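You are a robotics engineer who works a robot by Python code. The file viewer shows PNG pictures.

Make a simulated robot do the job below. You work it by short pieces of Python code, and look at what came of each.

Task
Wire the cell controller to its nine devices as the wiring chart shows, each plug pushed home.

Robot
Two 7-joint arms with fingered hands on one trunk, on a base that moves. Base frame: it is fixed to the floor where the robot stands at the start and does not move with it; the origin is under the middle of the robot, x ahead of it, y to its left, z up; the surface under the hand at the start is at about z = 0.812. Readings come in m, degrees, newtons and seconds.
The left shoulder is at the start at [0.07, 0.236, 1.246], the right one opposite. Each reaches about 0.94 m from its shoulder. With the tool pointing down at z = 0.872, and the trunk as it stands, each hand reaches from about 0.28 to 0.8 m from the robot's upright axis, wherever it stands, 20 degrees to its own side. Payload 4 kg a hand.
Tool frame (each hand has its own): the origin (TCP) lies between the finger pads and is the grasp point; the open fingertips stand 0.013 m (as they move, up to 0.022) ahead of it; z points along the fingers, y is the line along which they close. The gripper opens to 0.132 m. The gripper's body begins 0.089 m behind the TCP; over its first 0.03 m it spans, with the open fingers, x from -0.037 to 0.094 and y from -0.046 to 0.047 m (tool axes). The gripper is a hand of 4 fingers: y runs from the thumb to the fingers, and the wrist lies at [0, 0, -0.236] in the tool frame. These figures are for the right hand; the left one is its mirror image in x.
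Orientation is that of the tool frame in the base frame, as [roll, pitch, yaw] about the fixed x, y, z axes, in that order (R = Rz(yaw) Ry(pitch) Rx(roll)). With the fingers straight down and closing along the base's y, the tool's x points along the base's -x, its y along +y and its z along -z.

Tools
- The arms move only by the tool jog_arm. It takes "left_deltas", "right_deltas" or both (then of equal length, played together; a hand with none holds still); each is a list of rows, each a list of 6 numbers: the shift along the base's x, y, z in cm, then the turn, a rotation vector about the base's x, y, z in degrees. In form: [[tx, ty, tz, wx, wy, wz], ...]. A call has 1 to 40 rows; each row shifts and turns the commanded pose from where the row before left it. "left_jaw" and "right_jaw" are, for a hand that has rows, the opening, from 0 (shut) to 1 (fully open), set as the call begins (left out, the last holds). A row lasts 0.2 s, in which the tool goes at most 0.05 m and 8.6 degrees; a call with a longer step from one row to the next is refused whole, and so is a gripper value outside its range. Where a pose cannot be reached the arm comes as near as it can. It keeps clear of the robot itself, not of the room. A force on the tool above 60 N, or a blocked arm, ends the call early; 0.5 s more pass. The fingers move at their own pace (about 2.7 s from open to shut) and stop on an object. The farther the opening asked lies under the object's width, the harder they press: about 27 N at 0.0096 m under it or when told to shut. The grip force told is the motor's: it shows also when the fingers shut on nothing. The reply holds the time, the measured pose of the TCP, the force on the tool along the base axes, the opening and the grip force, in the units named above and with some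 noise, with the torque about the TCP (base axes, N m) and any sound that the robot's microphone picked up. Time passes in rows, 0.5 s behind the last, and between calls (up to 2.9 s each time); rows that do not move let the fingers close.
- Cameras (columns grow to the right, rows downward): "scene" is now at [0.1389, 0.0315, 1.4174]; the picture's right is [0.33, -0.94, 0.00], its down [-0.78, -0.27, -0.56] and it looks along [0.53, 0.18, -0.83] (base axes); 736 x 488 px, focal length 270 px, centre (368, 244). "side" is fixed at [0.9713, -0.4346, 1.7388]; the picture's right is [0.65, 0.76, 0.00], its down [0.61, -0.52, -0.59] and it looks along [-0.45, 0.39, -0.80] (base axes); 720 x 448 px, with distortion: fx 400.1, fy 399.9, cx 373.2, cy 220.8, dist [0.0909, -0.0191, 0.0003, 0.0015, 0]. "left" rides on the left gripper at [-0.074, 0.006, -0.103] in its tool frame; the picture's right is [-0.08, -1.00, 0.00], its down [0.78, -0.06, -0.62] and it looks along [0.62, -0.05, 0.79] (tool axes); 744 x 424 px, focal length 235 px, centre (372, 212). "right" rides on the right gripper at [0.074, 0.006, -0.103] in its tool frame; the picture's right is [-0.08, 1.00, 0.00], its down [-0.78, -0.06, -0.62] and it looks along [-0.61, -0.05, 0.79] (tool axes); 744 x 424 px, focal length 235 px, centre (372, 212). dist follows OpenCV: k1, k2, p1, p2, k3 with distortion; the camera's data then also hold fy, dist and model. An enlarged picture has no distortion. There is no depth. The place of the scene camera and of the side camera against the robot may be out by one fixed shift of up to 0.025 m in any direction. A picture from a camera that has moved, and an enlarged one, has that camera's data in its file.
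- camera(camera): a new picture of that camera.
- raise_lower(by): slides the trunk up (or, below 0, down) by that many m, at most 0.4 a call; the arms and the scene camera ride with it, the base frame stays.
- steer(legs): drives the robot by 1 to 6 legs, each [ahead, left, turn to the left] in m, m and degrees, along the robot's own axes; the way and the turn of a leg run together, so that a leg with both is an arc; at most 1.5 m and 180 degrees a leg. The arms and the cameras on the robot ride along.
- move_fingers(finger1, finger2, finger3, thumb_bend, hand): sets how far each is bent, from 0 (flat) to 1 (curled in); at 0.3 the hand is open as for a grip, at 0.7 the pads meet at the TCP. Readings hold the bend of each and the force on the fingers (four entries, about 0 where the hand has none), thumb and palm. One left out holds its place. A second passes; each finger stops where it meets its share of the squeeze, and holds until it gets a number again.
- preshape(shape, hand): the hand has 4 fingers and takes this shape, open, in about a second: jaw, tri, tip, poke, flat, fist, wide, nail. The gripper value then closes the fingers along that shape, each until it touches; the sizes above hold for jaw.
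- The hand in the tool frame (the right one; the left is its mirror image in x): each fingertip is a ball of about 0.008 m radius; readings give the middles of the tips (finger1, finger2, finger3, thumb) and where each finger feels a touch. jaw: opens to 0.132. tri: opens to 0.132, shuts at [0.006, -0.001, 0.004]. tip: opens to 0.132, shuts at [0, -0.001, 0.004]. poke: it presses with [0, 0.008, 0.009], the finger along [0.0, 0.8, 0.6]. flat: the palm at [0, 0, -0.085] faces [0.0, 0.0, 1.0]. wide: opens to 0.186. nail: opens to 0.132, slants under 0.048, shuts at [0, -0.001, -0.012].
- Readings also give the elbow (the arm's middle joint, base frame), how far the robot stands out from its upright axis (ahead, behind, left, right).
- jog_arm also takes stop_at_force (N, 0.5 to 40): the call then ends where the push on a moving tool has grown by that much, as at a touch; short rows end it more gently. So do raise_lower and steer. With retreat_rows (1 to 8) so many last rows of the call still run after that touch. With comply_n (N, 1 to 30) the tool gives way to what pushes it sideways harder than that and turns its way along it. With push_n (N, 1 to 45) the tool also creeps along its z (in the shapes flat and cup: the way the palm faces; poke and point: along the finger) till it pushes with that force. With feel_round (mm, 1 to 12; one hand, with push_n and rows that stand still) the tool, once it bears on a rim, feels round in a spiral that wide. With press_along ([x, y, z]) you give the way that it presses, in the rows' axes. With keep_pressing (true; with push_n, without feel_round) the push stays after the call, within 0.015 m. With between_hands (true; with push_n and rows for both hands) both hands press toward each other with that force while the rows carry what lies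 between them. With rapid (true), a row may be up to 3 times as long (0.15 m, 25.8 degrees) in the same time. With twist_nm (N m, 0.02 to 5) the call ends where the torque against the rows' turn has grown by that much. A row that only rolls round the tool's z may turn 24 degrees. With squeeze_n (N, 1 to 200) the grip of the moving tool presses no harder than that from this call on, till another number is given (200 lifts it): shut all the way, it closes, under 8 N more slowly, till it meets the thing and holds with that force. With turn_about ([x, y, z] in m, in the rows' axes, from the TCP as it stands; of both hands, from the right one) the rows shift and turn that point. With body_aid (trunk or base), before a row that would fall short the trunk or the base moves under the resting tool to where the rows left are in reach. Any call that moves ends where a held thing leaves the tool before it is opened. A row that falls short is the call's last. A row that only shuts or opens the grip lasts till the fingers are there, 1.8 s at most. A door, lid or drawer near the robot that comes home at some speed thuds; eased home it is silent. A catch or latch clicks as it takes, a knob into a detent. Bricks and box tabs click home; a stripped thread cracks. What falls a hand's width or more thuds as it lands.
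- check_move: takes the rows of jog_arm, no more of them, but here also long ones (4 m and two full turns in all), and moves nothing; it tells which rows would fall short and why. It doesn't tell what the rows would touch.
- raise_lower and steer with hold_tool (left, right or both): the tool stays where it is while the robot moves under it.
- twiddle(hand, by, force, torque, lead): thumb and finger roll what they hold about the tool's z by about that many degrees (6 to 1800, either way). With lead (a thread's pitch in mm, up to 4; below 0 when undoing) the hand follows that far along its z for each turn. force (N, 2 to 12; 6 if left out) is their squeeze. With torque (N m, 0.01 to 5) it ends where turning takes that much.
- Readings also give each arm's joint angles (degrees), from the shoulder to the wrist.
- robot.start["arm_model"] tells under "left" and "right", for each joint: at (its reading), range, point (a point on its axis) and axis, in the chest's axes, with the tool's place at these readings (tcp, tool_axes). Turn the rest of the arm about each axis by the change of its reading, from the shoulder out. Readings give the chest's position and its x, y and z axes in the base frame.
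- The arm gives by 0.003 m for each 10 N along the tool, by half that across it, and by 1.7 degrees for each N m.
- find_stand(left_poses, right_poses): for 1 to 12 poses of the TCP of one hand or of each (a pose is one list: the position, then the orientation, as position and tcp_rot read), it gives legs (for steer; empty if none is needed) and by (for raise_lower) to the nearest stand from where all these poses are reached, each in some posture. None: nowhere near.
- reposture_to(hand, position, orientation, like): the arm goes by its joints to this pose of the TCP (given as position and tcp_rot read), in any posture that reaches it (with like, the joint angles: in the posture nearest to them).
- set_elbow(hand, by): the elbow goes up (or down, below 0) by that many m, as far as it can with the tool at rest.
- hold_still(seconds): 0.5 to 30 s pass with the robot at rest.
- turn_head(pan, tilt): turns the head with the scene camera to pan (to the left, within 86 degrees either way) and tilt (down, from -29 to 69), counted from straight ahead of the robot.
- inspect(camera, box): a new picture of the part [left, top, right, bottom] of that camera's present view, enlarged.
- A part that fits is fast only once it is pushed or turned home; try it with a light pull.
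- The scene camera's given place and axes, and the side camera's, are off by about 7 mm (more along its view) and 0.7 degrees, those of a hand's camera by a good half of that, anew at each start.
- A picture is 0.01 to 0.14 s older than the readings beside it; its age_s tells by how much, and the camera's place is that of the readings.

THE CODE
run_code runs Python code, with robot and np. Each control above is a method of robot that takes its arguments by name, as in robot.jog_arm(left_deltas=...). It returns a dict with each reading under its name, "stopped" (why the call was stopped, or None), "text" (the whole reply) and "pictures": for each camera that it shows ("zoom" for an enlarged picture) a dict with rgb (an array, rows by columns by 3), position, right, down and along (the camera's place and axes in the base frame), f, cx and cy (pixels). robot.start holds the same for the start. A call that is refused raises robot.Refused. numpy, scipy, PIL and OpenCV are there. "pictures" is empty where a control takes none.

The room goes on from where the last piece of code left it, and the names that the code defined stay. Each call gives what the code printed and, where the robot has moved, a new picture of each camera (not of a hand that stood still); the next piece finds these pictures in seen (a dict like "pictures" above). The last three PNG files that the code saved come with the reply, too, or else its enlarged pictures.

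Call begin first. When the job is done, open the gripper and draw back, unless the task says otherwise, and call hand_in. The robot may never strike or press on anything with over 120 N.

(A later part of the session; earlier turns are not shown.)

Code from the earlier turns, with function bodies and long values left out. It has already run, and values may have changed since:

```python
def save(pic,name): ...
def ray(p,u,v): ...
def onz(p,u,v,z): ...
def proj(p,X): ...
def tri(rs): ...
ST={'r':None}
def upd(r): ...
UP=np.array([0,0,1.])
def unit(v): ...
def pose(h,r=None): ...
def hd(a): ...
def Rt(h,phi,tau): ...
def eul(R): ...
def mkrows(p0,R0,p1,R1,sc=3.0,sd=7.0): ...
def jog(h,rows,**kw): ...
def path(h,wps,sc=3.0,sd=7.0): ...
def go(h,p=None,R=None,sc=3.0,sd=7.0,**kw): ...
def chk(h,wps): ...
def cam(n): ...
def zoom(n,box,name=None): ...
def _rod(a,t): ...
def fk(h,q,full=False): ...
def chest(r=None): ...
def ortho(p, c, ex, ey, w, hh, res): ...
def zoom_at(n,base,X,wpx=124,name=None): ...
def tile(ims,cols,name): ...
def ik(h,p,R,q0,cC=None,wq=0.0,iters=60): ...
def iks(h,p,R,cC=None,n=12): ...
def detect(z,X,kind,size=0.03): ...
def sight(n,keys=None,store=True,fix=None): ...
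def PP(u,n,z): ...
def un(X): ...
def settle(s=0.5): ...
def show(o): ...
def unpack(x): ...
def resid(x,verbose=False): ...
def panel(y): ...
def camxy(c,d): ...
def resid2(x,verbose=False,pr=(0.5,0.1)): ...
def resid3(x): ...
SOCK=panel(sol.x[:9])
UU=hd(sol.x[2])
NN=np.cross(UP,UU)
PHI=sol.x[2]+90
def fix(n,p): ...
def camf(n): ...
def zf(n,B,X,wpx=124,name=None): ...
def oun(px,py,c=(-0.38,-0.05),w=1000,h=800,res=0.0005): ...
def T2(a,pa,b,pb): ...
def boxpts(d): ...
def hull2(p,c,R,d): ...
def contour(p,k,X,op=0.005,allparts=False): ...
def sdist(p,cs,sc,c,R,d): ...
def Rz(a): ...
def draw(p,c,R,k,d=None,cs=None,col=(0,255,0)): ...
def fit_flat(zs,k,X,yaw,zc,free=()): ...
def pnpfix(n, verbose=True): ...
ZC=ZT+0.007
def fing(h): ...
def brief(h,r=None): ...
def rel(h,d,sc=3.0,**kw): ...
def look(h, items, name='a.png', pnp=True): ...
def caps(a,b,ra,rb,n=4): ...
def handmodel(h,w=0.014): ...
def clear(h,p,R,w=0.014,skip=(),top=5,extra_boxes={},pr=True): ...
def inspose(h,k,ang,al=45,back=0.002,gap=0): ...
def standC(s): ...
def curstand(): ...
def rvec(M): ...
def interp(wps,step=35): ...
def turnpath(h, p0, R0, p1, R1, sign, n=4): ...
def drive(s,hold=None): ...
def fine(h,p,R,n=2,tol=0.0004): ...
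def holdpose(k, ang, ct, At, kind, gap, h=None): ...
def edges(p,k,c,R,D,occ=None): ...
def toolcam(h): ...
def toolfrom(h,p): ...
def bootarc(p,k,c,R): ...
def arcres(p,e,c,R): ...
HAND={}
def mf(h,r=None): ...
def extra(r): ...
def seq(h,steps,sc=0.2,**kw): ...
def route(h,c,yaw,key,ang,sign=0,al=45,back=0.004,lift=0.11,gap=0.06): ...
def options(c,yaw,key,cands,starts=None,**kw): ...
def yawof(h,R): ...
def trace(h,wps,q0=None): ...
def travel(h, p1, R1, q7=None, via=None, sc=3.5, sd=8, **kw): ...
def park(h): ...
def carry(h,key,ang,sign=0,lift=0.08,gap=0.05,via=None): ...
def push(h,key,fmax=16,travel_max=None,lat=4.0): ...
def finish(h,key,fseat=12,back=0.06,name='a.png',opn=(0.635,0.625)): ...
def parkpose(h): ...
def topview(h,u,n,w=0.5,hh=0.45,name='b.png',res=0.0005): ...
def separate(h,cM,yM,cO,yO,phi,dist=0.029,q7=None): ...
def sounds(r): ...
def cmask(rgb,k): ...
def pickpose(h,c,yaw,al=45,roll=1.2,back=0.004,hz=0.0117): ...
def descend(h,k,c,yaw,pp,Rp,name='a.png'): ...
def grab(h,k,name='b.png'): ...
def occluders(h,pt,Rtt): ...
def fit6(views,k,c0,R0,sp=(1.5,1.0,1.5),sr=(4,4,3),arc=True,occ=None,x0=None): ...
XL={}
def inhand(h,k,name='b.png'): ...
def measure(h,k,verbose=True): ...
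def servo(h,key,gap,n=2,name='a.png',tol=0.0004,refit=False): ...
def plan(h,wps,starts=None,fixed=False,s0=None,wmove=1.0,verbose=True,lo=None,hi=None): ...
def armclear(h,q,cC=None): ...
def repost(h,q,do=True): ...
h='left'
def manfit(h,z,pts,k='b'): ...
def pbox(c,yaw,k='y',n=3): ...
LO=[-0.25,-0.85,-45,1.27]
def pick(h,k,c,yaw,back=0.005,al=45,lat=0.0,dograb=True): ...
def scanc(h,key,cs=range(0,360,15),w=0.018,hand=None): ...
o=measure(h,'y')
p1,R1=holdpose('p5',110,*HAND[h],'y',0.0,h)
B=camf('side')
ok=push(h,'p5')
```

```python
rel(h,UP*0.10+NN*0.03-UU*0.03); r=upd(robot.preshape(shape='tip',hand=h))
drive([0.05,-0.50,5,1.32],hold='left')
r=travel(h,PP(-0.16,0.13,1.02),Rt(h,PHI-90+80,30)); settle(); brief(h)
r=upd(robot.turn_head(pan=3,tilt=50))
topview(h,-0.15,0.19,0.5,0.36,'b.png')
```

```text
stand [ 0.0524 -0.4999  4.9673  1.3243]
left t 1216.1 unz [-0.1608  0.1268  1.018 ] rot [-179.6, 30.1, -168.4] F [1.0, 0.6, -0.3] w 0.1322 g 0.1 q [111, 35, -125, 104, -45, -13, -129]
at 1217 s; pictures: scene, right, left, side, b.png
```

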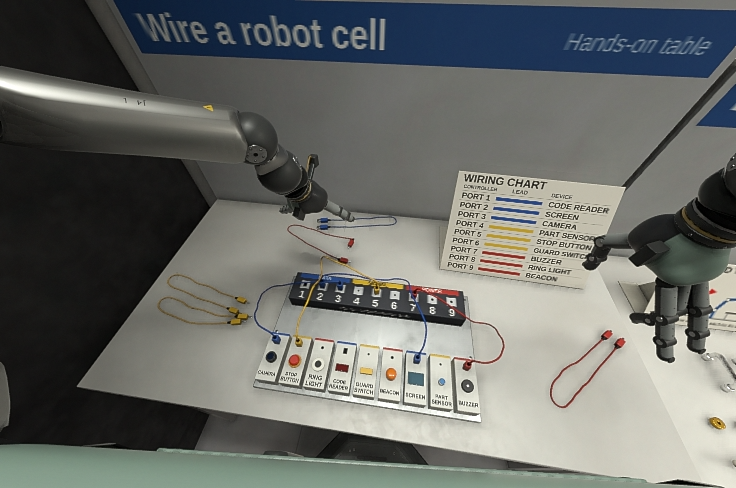

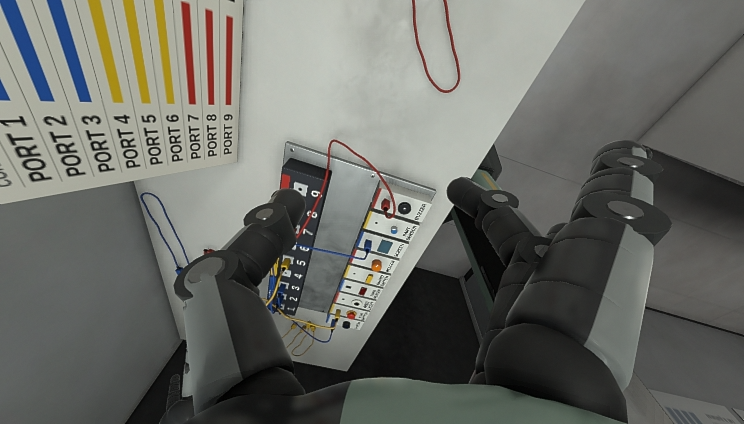

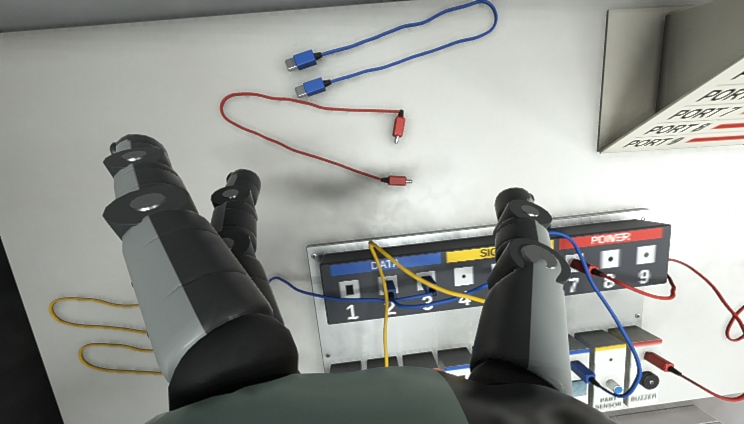

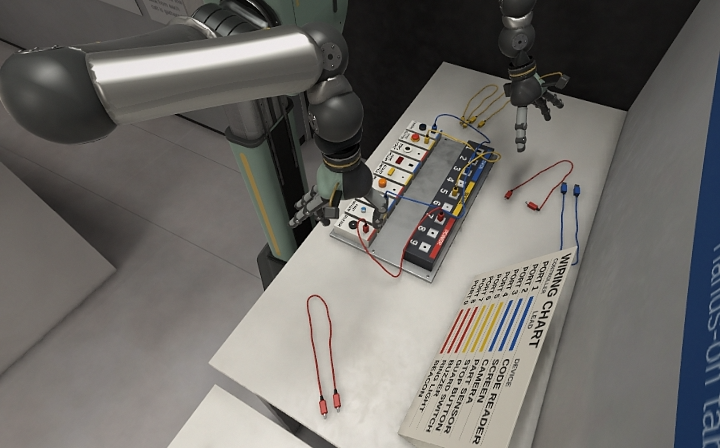

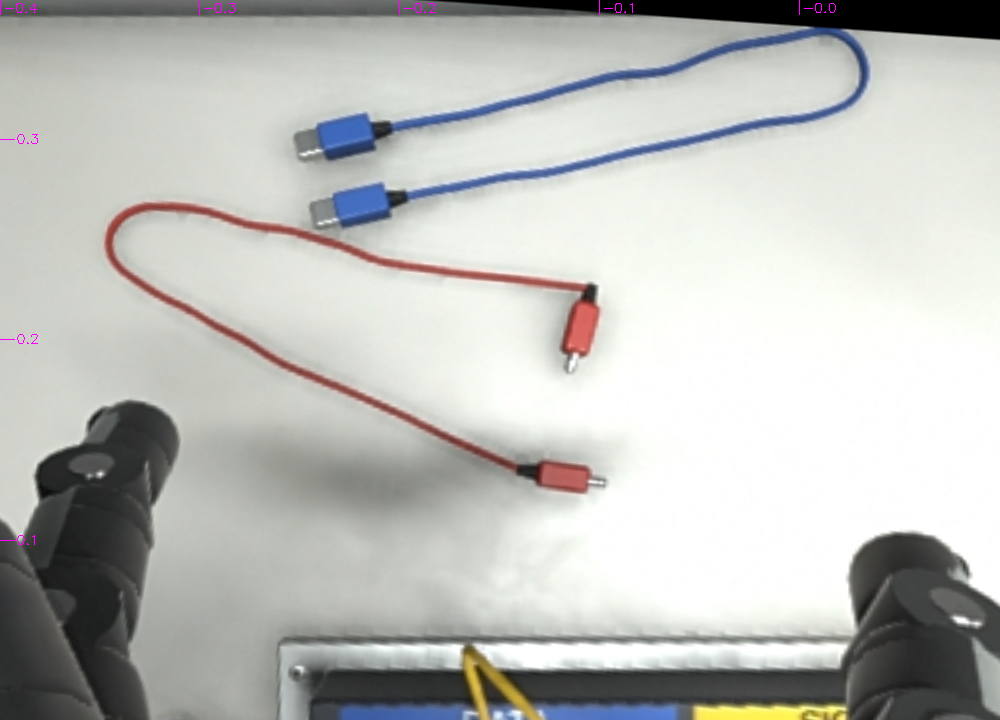

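```python
def toppick(h,k,c,yaw,phi,q7=None,jaw=0.19,off=0.0,shut=0.04):
    R=Rt(h,phi,0); P=c*[1,1,0]+UP*0.8145-R@np.array([0,-0.0014+off,0])
    clear(h,P,R,0.025,skip=('table',),top=3)
    r=travel(h,P+UP*0.12,R,q7=q7,jaw=jaw); brief(h)
    if r['stopped'] or np.linalg.norm(pose(h)[0]-P-UP*0.12)>0.01: return False
    r=go(h,P+UP*0.035,R,sc=1.5,stop_at_force=5); settle()
    if r['stopped']: return False
    (c2,y2),=look(h,[(k,c,yaw)],name='c.png',pnp=False)
    if np.linalg.norm(c2-c)>0.008: print('look disagrees'); return False
    P=P+(c2-c)*[1,1,0]; fine(h,P+UP*0.02,R,n=1,tol=0.0008)
    r=jog(h,[[0,0,-0.3,0,0,0]]*5+[[0,0,-0.12,0,0,0]]*8,stop_at_force=2.5); settle(); z=pose(h)[0][2]; print('touch z',z,mf(h).round(1))
    save(camf(h),'a.png')
    if z>0.8185: return False
    r=jog(h,[[0,0,0.05,0,0,0]]+[[0]*6]*5,jaw=shut); settle(0.5); fing(h)
    TOP[h]=(pose(h),c2,y2); return ST['r'][h+'_grip_force']>3
TOP={}
def setdown(h,c1,yaw1,lift=0.06,via=[],jaw=0.19,dyaw=None):
    (p0,R0),c0,y0=TOP[h]; d=dyaw if dyaw is not None else (yaw1-y0+180)%360-180
    R1=Rz(d)@R0; p1=c1*[1,1,0]+UP*c0[2]+Rz(d)@(p0-c0); pa,Ra=pose(h)
    n=4; w=[(pa+UP*lift,Ra)]+[(v,None) for v in via]; a=w[-1][0]; d0=np.degrees(rvec(Ra@R0.T)[2])
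    w+=[(a+(p1+UP*lift-a)*s,Rz(d0+(d-d0)*s)@R0) for s in np.linspace(0,1,n+1)[1:]]+[(p1+UP*0.008,R1)]
    r=jog(h,path(h,w,sc=1.5,sd=6))
    r=jog(h,[[0,0,-0.12,0,0,0]]*11,stop_at_force=2.5); settle(); print('down z',pose(h)[0][2],mf(h).round(1))
    r=jog(h,[[0,0,0.05,0,0,0]]+[[0]*6]*4,jaw=jaw); r=rel(h,UP*0.11,sc=1.5); brief(h)
(c,yaw),=look(h,[('r',PP(-0.109,0.205,ZC),PHI-90+256)])
ok=toppick(h,'r',c,yaw,yaw+180); print(ok)
```

```text
pnp left 4 shift(u,n,z) mm [-0.25 -0.21  0.25] rot [ 0.06 -0.01 -0.05]
r [-0.1106  0.205   0.8073] yaw 186.5 panel 255.1 err 0.13
clear: wallB/cam 57.7, wallB/outer 98.2, wallB/wrist 104.6
   >> left hand out of reach, approached as far as the arm can: row 4 (row 4: joint 3 at its end (1 is at the shoulder); short by 0.005 m and 1.0 degrees)
left t 1219.3 unz [-0.1133  0.2019  0.938 ] rot [179.5, 1.2, -173.4] F [0.3, -0.5, 0.0] w 0.0327 g 6.0 q [90, -10, -144, 24, -59, 47, -152]
   >> left hand out of reach, approached as far as the arm can: row 1 (row 1: joint 3 at its end (1 is at the shoulder); short by 0.003 m and 0.0 degrees)
r [-0.11    0.2041  0.8073] yaw 186.5 panel 255.2 err 0.07
   >> left hand out of reach, approached as far as the arm can: row 2 (row 2: joint 3 at its end (1 is at the shoulder); short by 0.005 m and 0.0 degrees)
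   >> left hand out of reach, approached as far as the arm can: row 5 (row 5: joint 3 at its end (1 is at the shoulder); short by 0.004 m and 0.0 degrees)
touch z 0.9087 [ 0.1 -0.3 -0. ]
False
at 1225 s; pictures: scene, left, side, c.png, a.png
```

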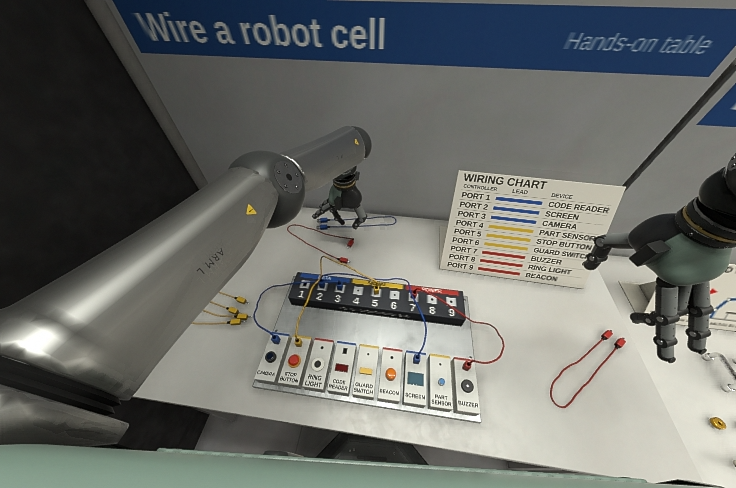

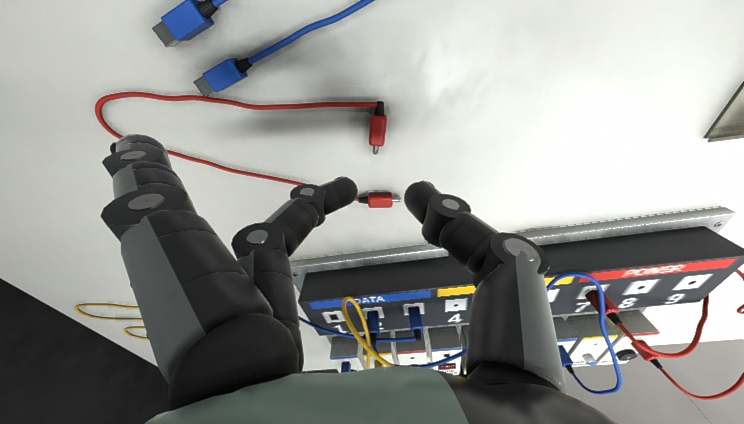

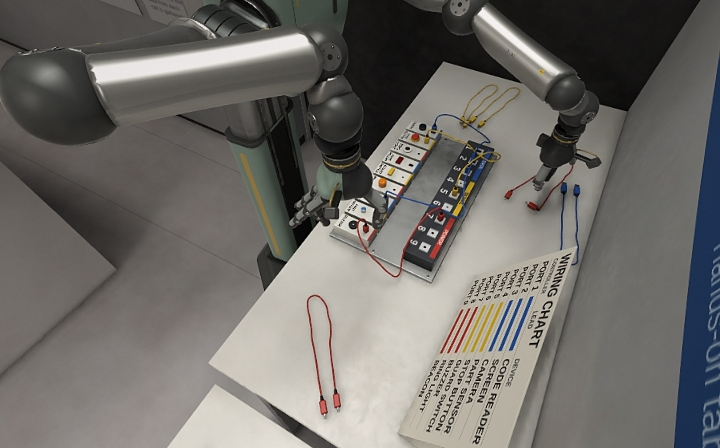

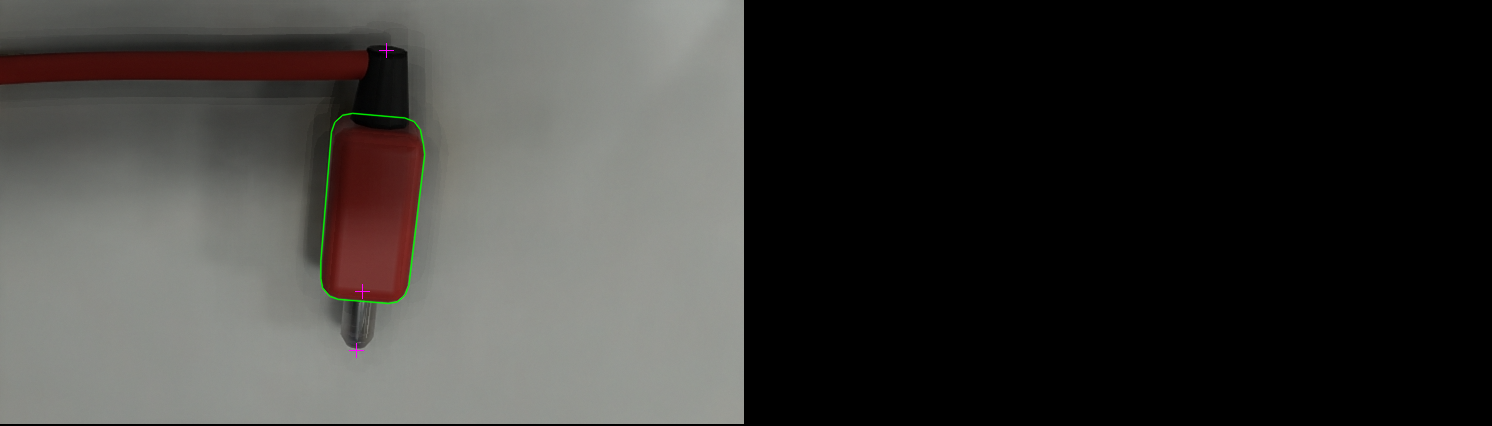

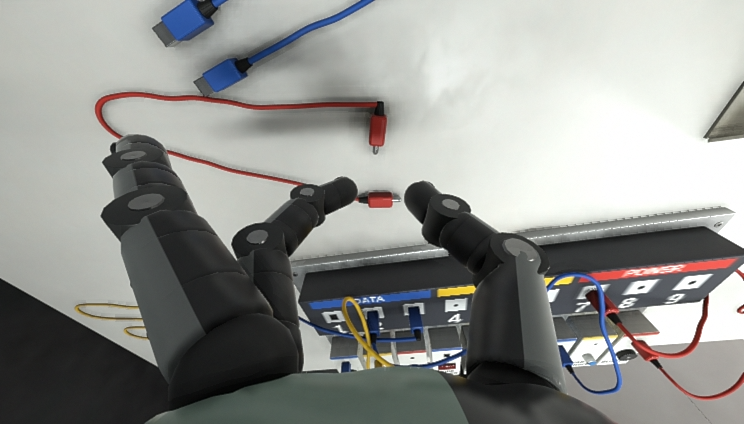

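```python
go(h,PP(-0.13,0.13,1.02),None,sc=1.5); brief(h)
cT=PP(-0.07,0.205,ZC); yT=PHI-90+20
Rq=Rt(h,yaw+180,0); P=c*[1,1,0]+UP*0.8145
pp,Rp=pickpose(h,cT,yT,back=0.005)
wp=[(P+UP*0.1,Rq),(P,Rq),(cT+UP*0.07,Rt(h,PHI-90+140,0)),(cT+UP*0.007,Rt(h,yT+180,0)),(pp+UP*0.1,Rp),(pp,Rp)]
res=plan(h,wp,wmove=0.3,lo=[-0.25,-0.85,-45,1.24],starts=[[90,30,-110,60,-50,30,-150],[80,30,-100,80,-50,10,-110]])
```

```text
left t 1227.4 unz [-0.1313  0.1281  1.0212] rot [-179.9, 1.2, -173.4] F [0.2, -0.5, 0.3] w 0.0265 g 0.1 q [106, 14, -120, 69, -69, 23, -144]
left cost 0.9 stand [  0.    -0.48 -29.39   1.42] margin 27 q0 [84, 50, -118, 73, -57, 6, -141] qN [43, 58, -96, 63, 0, 23, -27]
at 1227 s; pictures: scene, left, side
```

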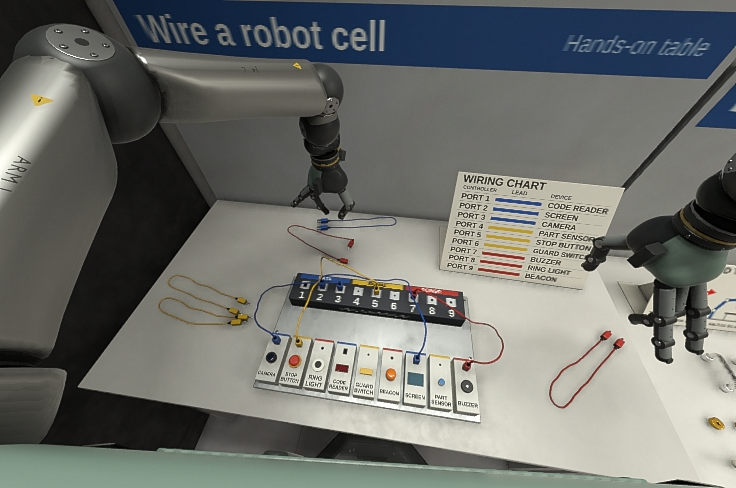

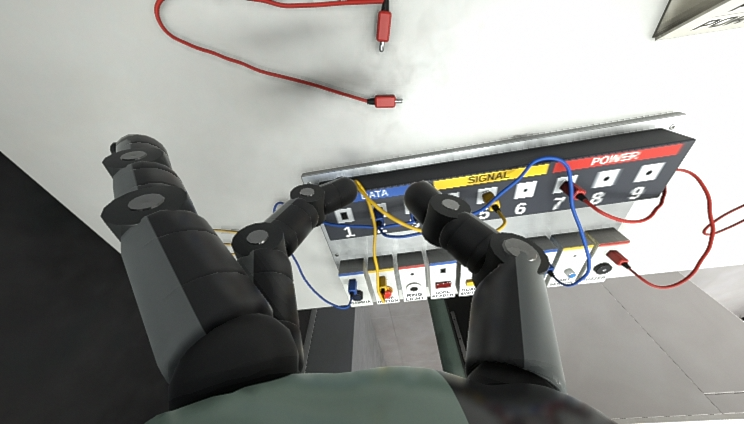

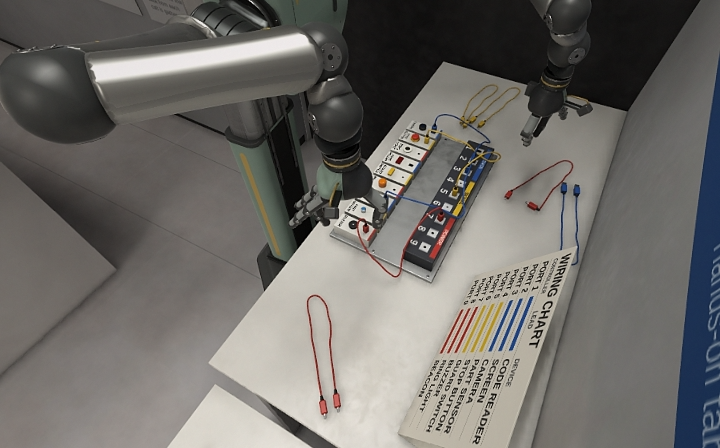

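```python
drive([0.0,-0.485,-28,1.38],hold='left'); brief(h)
r=upd(robot.turn_head(pan=30,tilt=50))
ok=toppick(h,'r',c,yaw,yaw+180); print(ok); brief(h)
```

```text
stand [ -0.0001  -0.4865 -28.0807   1.3752]
left t 1235.4 unz [-0.1315  0.1293  1.0208] rot [-179.8, 1.3, -173.4] F [0.7, 0.3, 0.1] w 0.0265 g 0.0 q [112, 64, -127, 105, -70, 4, -128]
clear: wallB/cam 57.7, wallB/outer 98.2, wallB/wrist 104.6
left t 1238.6 unz [-0.1093  0.2055  0.9355] rot [-179.9, -0.1, -173.4] F [0.2, 0.5, -0.4] w 0.0265 g 0.1 q [98, 50, -127, 79, -60, 10, -136]
r [-0.1095  0.2053  0.8073] yaw 186.8 panel 255.4 err 0.11
   >> stopped in row 12 (left hand): the force on the tool changed by as much as was asked; the commanded pose now lies on the row's line, as far along as the tool got
touch z 0.8143 [-0.1 -0.1 -0.1]
tip w 0.0131 g 21.5 [[-0.0225, 0.0789, 0.0038], [-0.0006, 0.0123, 0.004], [0.0234, 0.0784, 0.0046], [0.0, -0.0132, 0.0025]] [0.25, 0.68, 0.26, 0.66] [0.0, 19.0, 0.1, 0.0, 19.0, 0.0]
True
left t 1251.0 unz [-0.1118  0.2045  0.8143] rot [-179.9, -0.1, -173.4] F [-0.2, 1.6, 0.1] w 0.0131 g 21.5 q [81, 43, -127, 65, -47, 11, -138]
at 1251 s; pictures: scene, right, left, side, c.png, a.png
```

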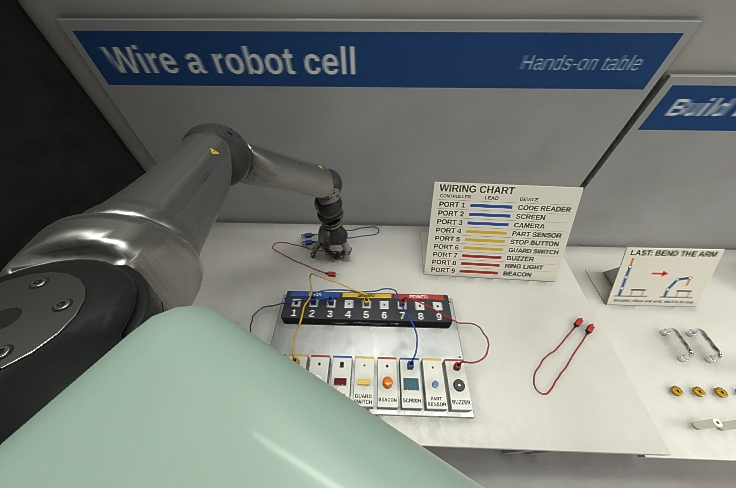

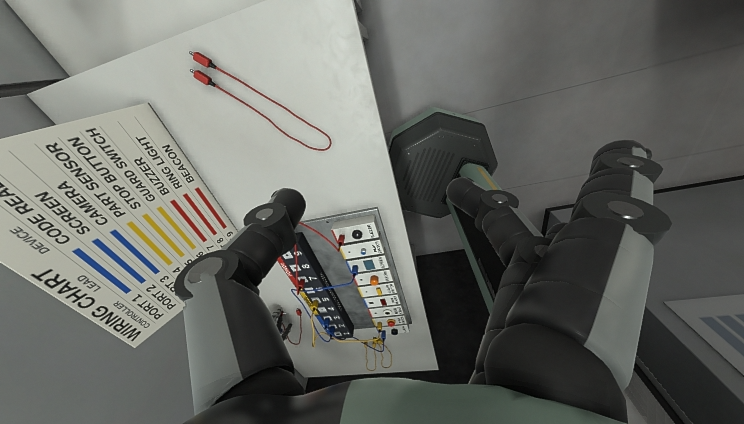

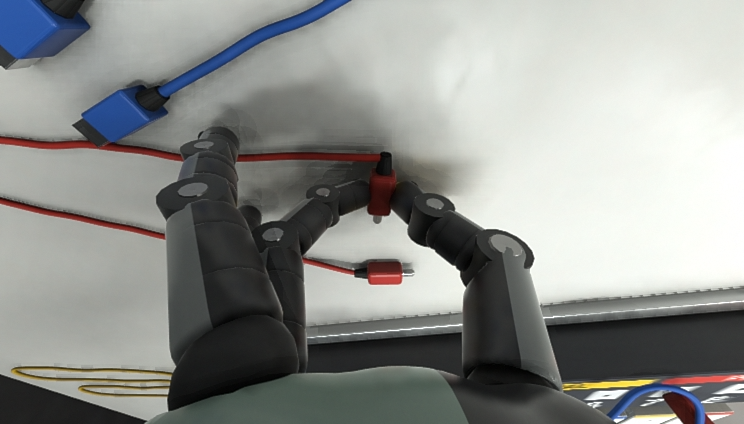

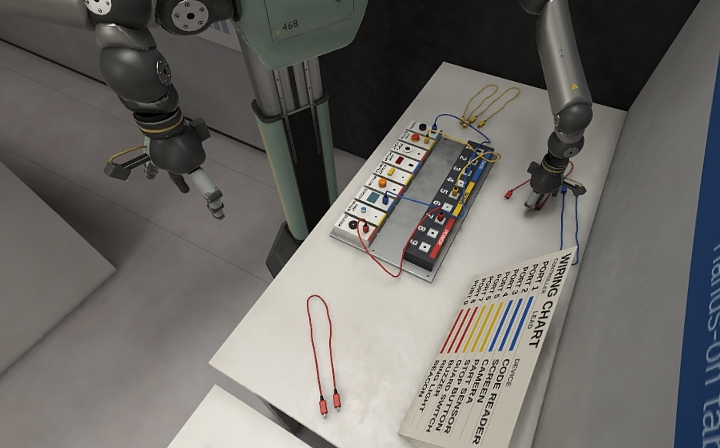

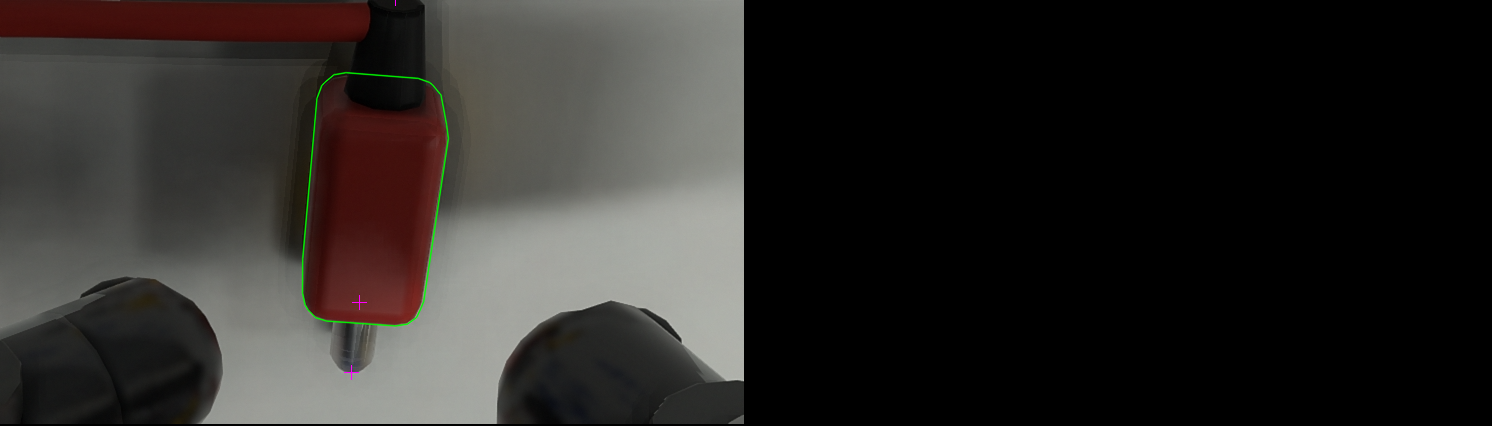

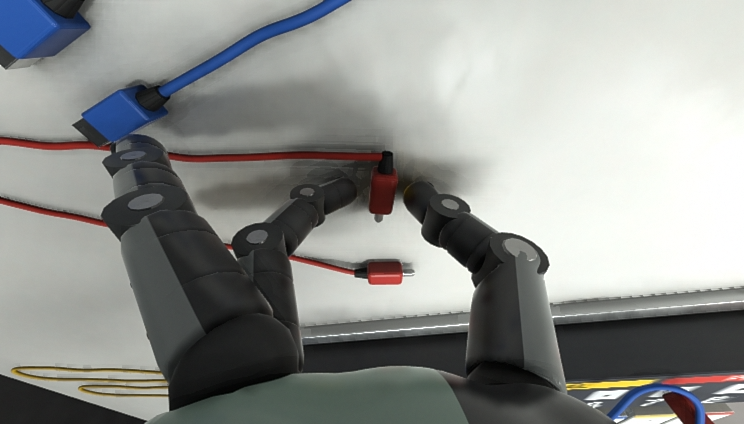

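```python
cT=PP(-0.06,0.20,ZC); yT=PHI-90+18
setdown(h,cT,yT,lift=0.04)
(c,yaw),=look(h,[('r',cT,yT)],name='b.png',pnp=False)
pp,Rp=pickpose(h,c,yaw,back=0.005); clear(h,pp,Rp,0.024,skip=('table',),top=3)
r=travel(h,pp+UP*0.11,Rp,jaw=0.18); brief(h)
```

```text
>> stopped in row 10 (left hand): the force on the tool changed by as much as was asked; the commanded pose now lies on the row's line, as far along as the tool got
down z 0.814 [ 0.  -0.1 -0.2]
left t 1264.8 unz [-0.0573  0.199   0.9253] rot [179.8, 0.3, -51.1] F [0.2, 0.3, -0.3] w 0.0267 g 0.1 q [78, 47, -94, 72, -75, -4, -19]
r [-0.0568  0.1985  0.8073] yaw -51.0 panel 17.7 err 0.06
clear: plate/outer 26.3, ctrl/outer 46.3, plate/cam 78.3
left t 1266.7 unz [-0.0652  0.1944  0.924 ] rot [178.0, -45.0, -49.7] F [-0.3, -0.1, 0.5] w 0.0237 g 0.0 q [54, 74, -85, 89, -22, 16, -29]
at 1267 s; pictures: scene, left, side, b.png
```

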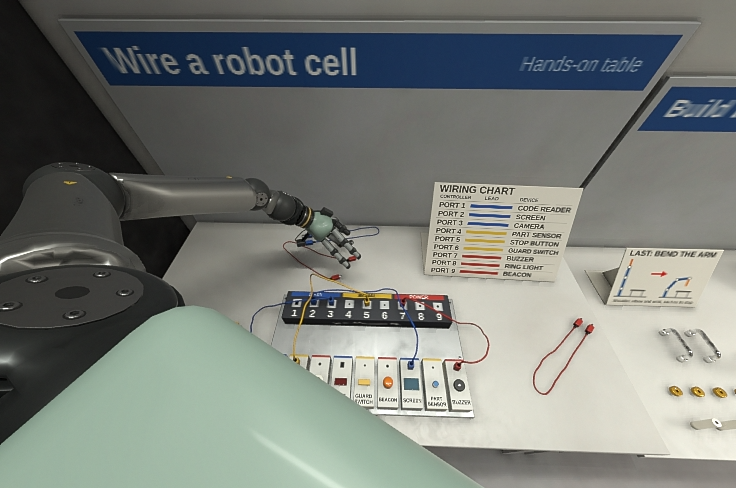

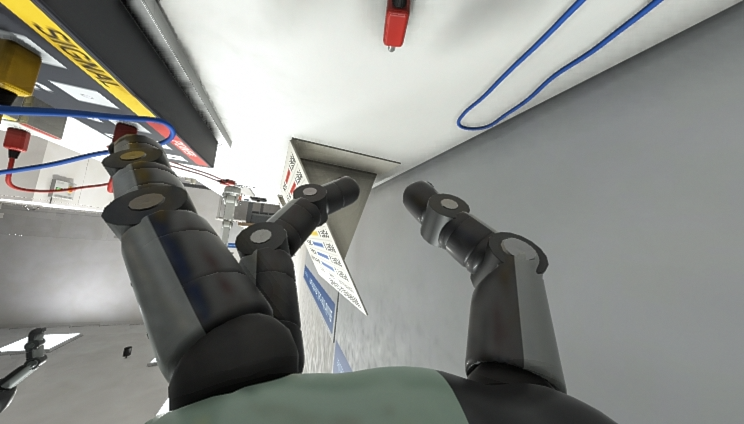

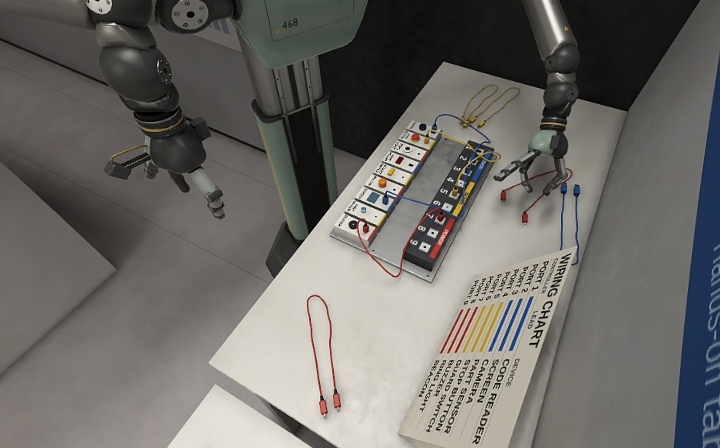

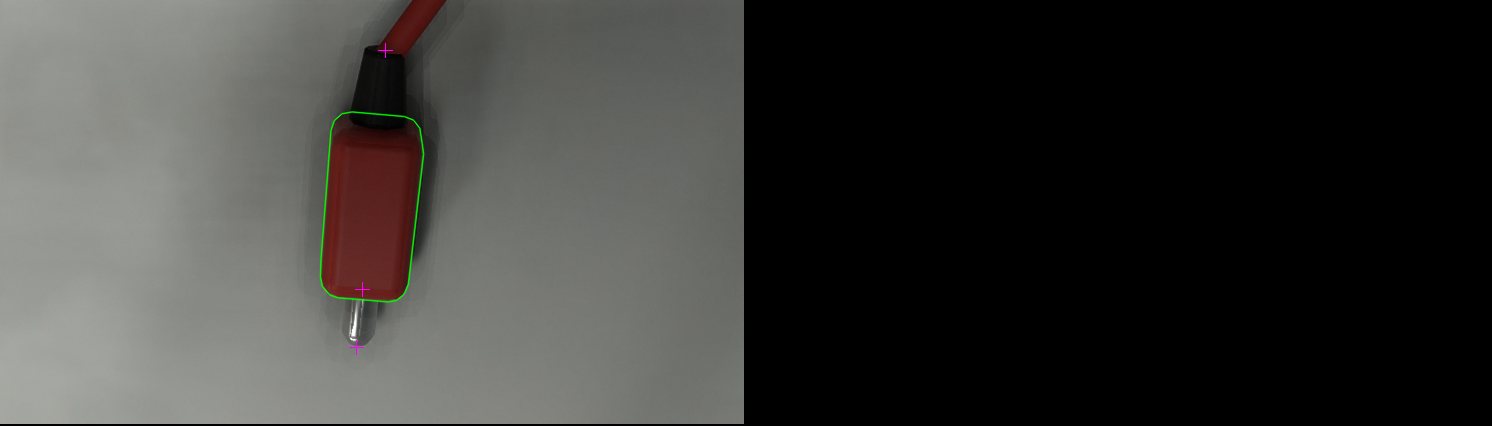

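```python
ok=pick(h,'r',c,yaw)
scanc(h,'p8',range(75,200,10)); scanc(h,'d3',range(75,300,10))
```

```text
r [-0.0551  0.1995  0.8073] yaw -50.6 panel 18.0 err 0.06
seen off [ 0.  -1.2 -0.9  0.2 -0.2  0.3] lateral fix -1.1 height 20.1
   >> stopped in row 13 (left hand): the force on the tool changed by as much as was asked; the commanded pose now lies on the row's line, as far along as the tool got
touch dz mm 0.5
F [ 0.2 -0.2  1.1] [0.1, 0.0, 0.0, 0.0, 1.2, 0.0] [None, None, None, [-0.0063, -0.0239, 0.0155]]
ok True
tip w 0.01 g 12.4 [[-0.0226, 0.0868, 0.0], [0.0001, 0.0112, 0.0042], [0.0233, 0.0769, 0.0036], [-0.0004, -0.0158, 0.0036]] [0.16, 0.68, 0.27, 0.66] [0.0, 11.6, 0.0, 0.0, 11.7, 0.0]
tip w 0.01 g 12.3 [[-0.0226, 0.0868, 0.0], [0.0001, 0.0112, 0.0042], [0.0233, 0.0769, 0.0036], [-0.0004, -0.0158, 0.0036]] [0.16, 0.68, 0.27, 0.66] [0.1, 11.5, 0.0, 0.0, 11.5, 0.0]
fingers w 0.1005 g 11.9 [[-0.0229, 0.0987, -0.0088], [0.0001, 0.0112, 0.0042], [0.0232, 0.1034, -0.0133], [-0.0004, -0.0158, 0.0036]] [0.05, 0.68, 0.0, 0.66] [0.0, 11.7, 0.0, 0.0, 11.5, 0.0]
fit [ 0.1 -0.3  0.4 -0.4 -0.9  0.1] pinch in plug axes [-5.1 -0.1  4.4]
left t 1284.5 unz [-0.0626  0.1944  0.8425] rot [178.0, -44.9, -49.1] F [1.2, 0.7, 0.3] w 0.1005 g 11.9 q [48, 66, -89, 78, -13, 18, -31]
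p8 75:plug_p7/fing -5 | 85:plug_p7/fing -2 | 95:plug_p7/fing 4 | 105:ctrl/ttip 9 | 115:ctrl/ttip 9 | 125:ctrl/ttip 9 | 135:ctrl/ttip 9 | 145:ctrl/ttip 9 | 155:ctrl/ttip 9 | 165:ctrl/ttip 9 | 175:ctrl/ttip 9 | 185:ctrl/ttip 9 | 195:ctrl/ttip 9
d3 75:plug_d1/outer -12 | 85:feat1/outer -4 | 95:feat1/outer -7 | 105:feat1/outer 3 | 115:feat3/ftip 9 | 125:feat3/ftip 8 | 135:feat3/ftip 7 | 145:feat3/ftip 6 | 155:feat3/ftip 5 | 165:feat3/ftip 5 | 175:feat3/ftip 5 | 185:feat3/ftip 6 | 195:feat3/ftip 6 | 205:feat3/ftip 7 | 215:feat3/ftip 9 | 225:feat5/outer -1 | 235:feat5/outer -3 | 245:feat5/outer 10 | 255:dev4/ftip 14 | 265:dev2/ttip 14 | 275:plug_d2/thumb 9 | 285:plug_d2/thumb 4 | 295:tail_d2/thumb -4
at 1285 s; pictures: scene, left, side, c.png, a.png, b.png
```

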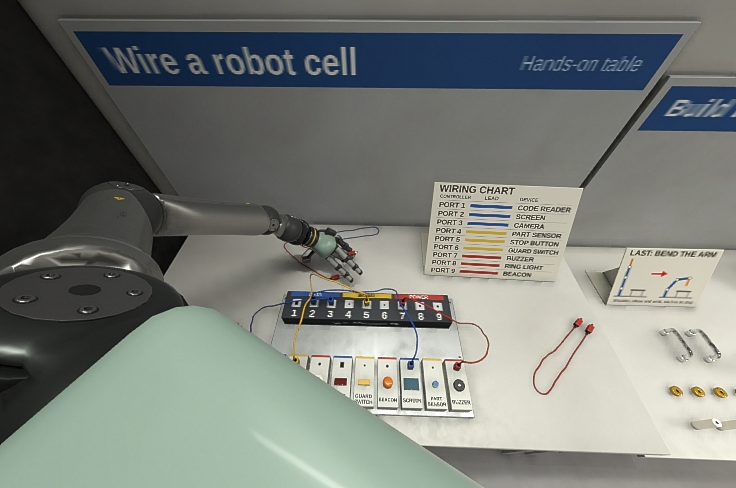

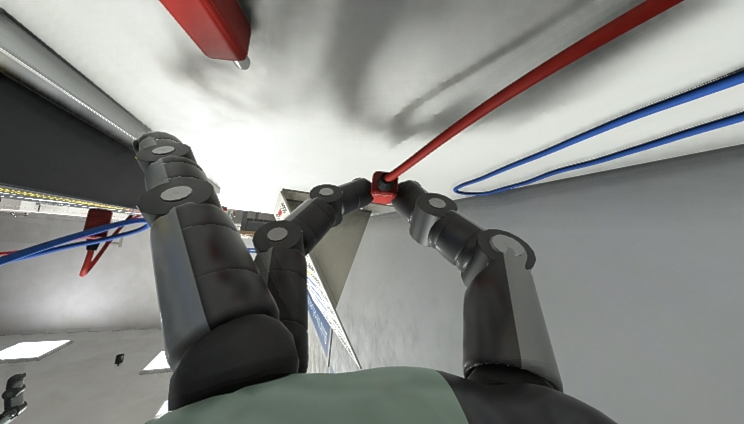

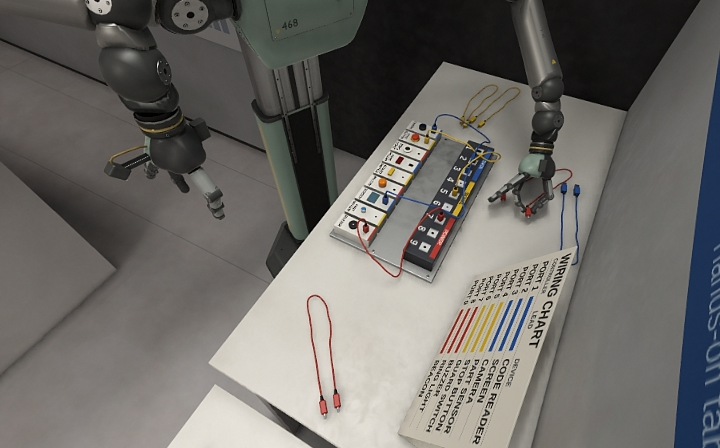

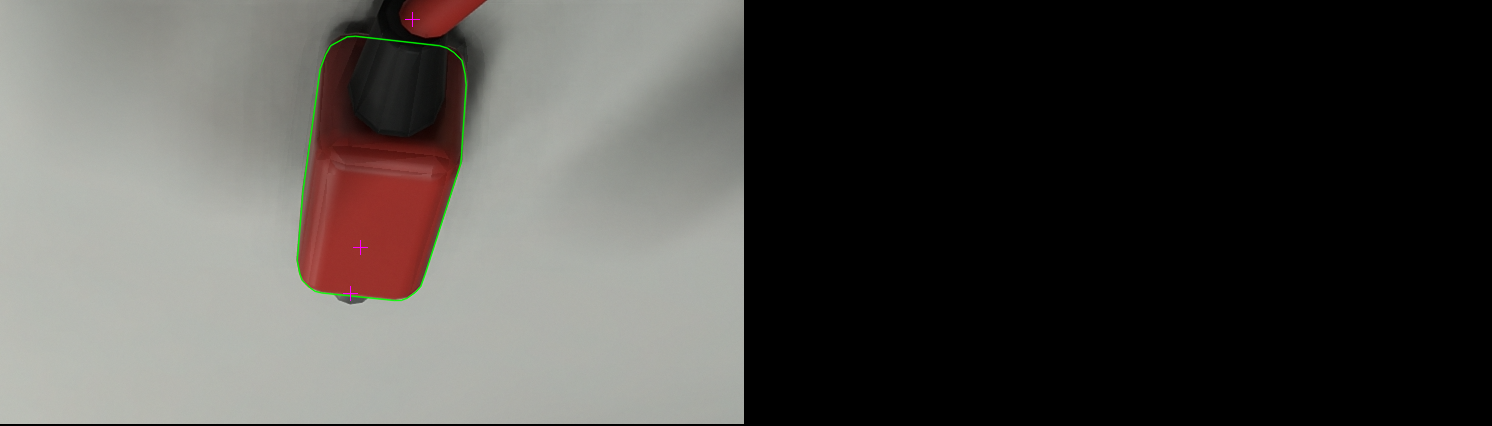

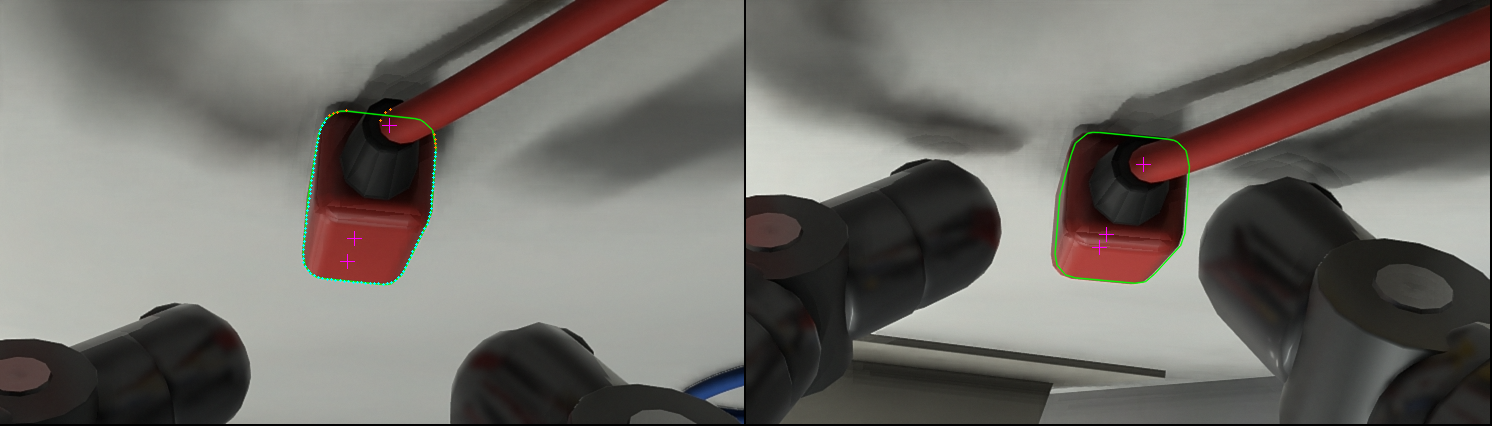

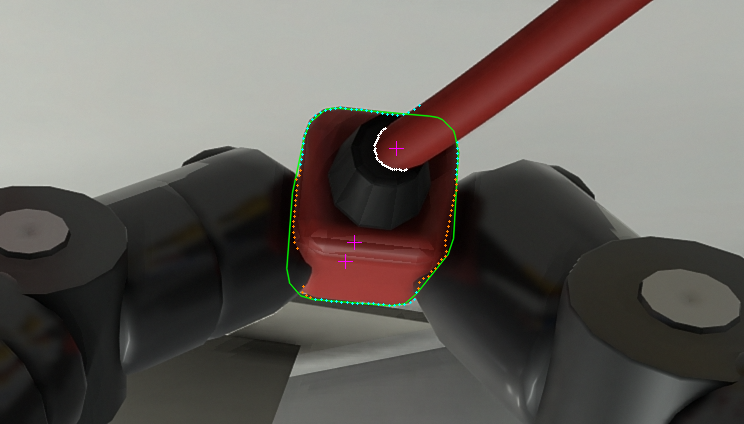

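```python
p0,R0=pose(h)
go(h,p0+UP*0.08,R0,sc=1.5)
drive([0.02,-0.485,-8,1.445],hold='left'); brief(h)
Ra=Rt(h,PHI-90+150,10)
w=[(PP(-0.09,0.18,1.10),Rt(h,PHI-90+175,-10)),(PP(-0.09,0.18,1.345),Ra)]
tr=trace(h,w); print(max(t[1] for t in tr),min(t[2] for t in tr),tr[-1][0].round())
r=jog(h,path(h,w,sc=1.2,sd=4)); settle(3); brief(h)
r=upd(robot.turn_head(pan=12,tilt=50))
pi_,Ri=holdpose('p8',115,*HAND[h],'r',0.0,h)
res=plan(h,[(PP(0.08,0.03,1.15),Ri),(pi_+UP*0.1-NN*0.03,Ri),(pi_,Ri)],starts=[[100,20,-120,80,-60,-30,-100],[40,20,-60,80,-30,-60,-130]],wmove=0.3,lo=LO)
zf('scene',camf('scene'),PP(-0.12,0.18,0.85),150,'a.png')
```

```text
stand [ 0.0189 -0.4841 -7.9049  1.4439]
left t 1292.0 unz [-0.0643  0.1944  0.9232] rot [178.0, -44.9, -48.8] F [0.1, 0.1, -0.4] w 0.1009 g 11.5 q [60, 38, -90, 60, -30, 22, -41]
3.750065540472342e-16 4.154368737091943 [ 130.    8. -136.   65.  -80.   42.  -69.]
left t 1303.4 unz [-0.0901  0.1807  1.3458] rot [-180.0, 10.3, -98.6] F [-0.2, 0.3, 0.2] w 0.1009 g 11.5 q [131, 8, -137, 67, -78, 43, -66]
left cost 0.3 stand [ 0.45 -0.74  3.39  1.4 ] margin 29 q0 [100, 36, -110, 77, -55, -29, -122] qN [72, 22, -117, 61, -29, -40, -124]
left cost 0.3 stand [ 0.39 -0.75  0.33  1.45] margin 26 q0 [76, 35, -77, 72, -58, -49, -138] qN [59, 16, -102, 45, -21, -43, -140]
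at 1308 s; pictures: scene, right, left, side, a.png
```

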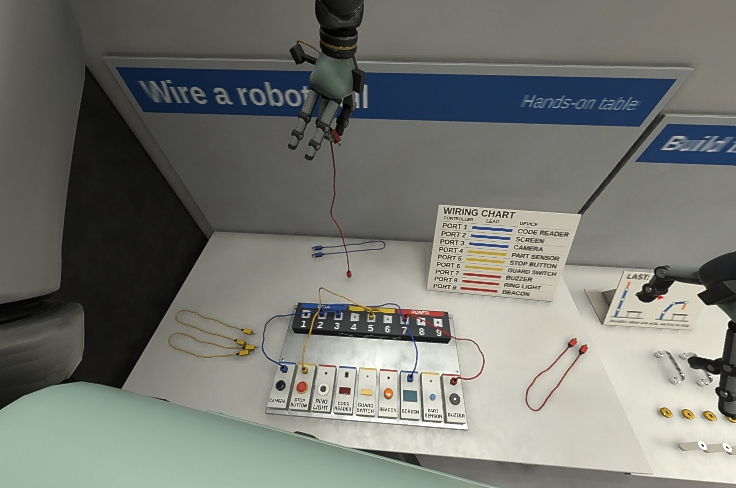

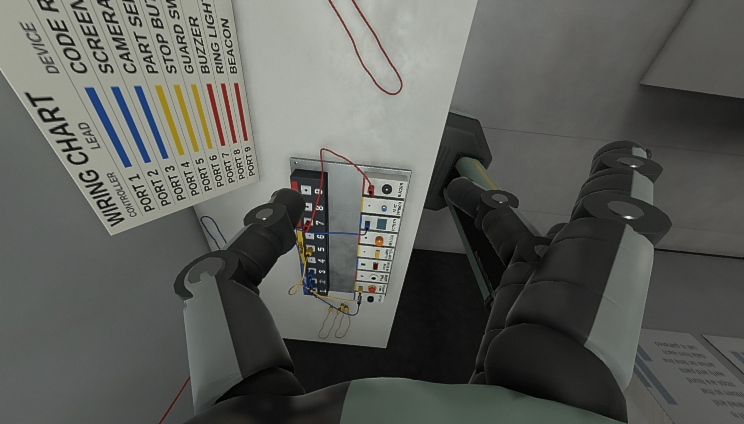

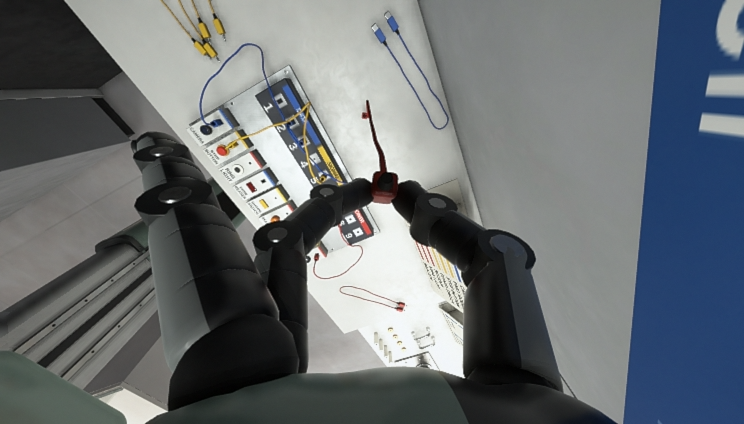

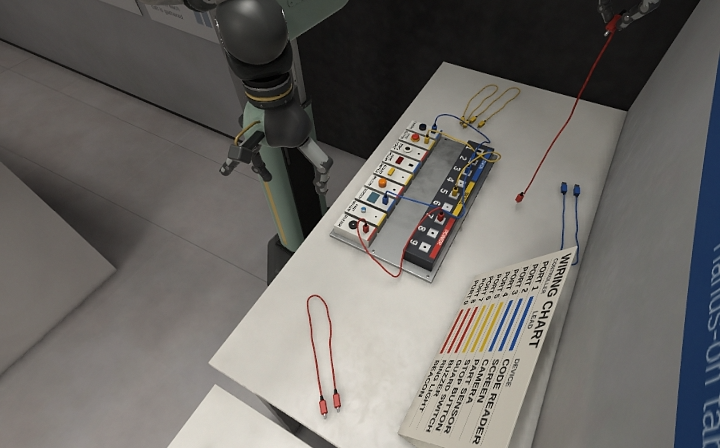

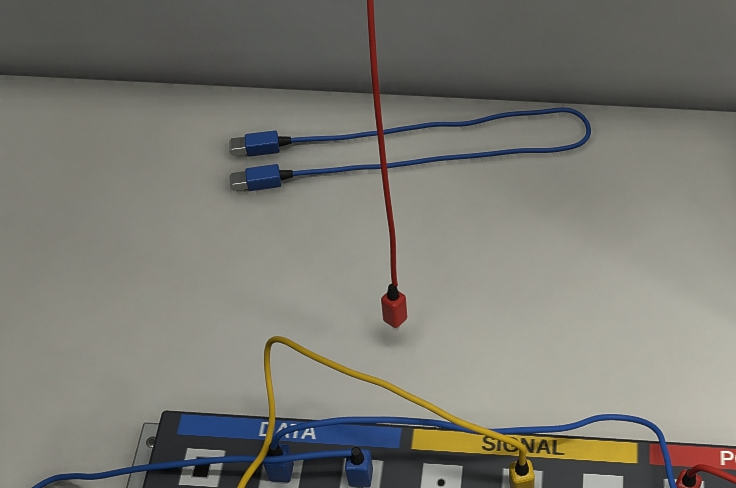

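```python
r=jog(h,path(h,[(PP(-0.145,0.23,1.35),Ra)],sc=0.6,sd=3)); settle(2)
r=jog(h,path(h,[(PP(-0.135,0.222,1.325),Ra),(PP(-0.04,0.15,1.275),Rt(h,PHI-90+140,20))],sc=0.7,sd=3)); brief(h)
drive([0.25,-0.55,3,1.445],hold='left'); brief(h)
r=jog(h,path(h,[(PP(0.06,0.07,1.18),Rt(h,PHI-90+125,35))],sc=0.8,sd=3)); brief(h)
drive([0.42,-0.70,5,1.41],hold='left'); brief(h)
r=jog(h,path(h,[(pi_+UP*0.13,Ri)],sc=0.8,sd=3)); settle(1); brief(h)
r=upd(robot.turn_head(pan=18,tilt=45))
XL[h]=None
o=measure(h,'r'); print(o[4].round(2)); save({'rgb':o[5]},'b.png')
B=camf('side'); zf('side',B,SOCK['p8']+UP*0.03,140,'c.png')
```

```text
left t 1321.8 unz [-0.04    0.1505  1.2757] rot [-179.9, 19.9, -108.9] F [0.2, -0.3, -0.3] w 0.1009 g 11.2 q [127, 7, -128, 83, -76, 24, -56]
stand [ 0.2504 -0.5498  3.1963  1.4474]
left t 1329.0 unz [-0.0427  0.1494  1.2763] rot [179.9, 20.0, -108.5] F [-0.4, 0.8, -0.7] w 0.1009 g 11.7 q [122, 12, -138, 65, -69, 25, -85]
left t 1334.0 unz [0.0586 0.0706 1.1789] rot [179.9, 35.2, -123.7] F [-0.5, -0.5, -0.4] w 0.1009 g 11.6 q [119, 10, -130, 100, -68, -10, -63]
stand [ 0.4198 -0.699   4.9468  1.4113]
left t 1341.0 unz [0.0594 0.0716 1.1804] rot [-179.8, 34.9, -123.5] F [1.0, 0.6, -0.4] w 0.1009 g 11.5 q [114, 15, -140, 63, -53, 5, -99]
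left t 1347.8 unz [ 0.1516 -0.0099  1.0077] rot [180.0, 45.9, -133.6] F [-0.8, -0.8, -0.1] w 0.1009 g 11.1 q [92, 23, -124, 86, -51, -41, -98]
pnp left 6 shift(u,n,z) mm [ 0.18 -1.15 -0.91] rot [-0.02  0.    0.02]
[-0.03  0.1  -0.09  1.35 -0.44  0.7 ]
at 1349 s; pictures: scene, right, left, side, b.png, c.png
```

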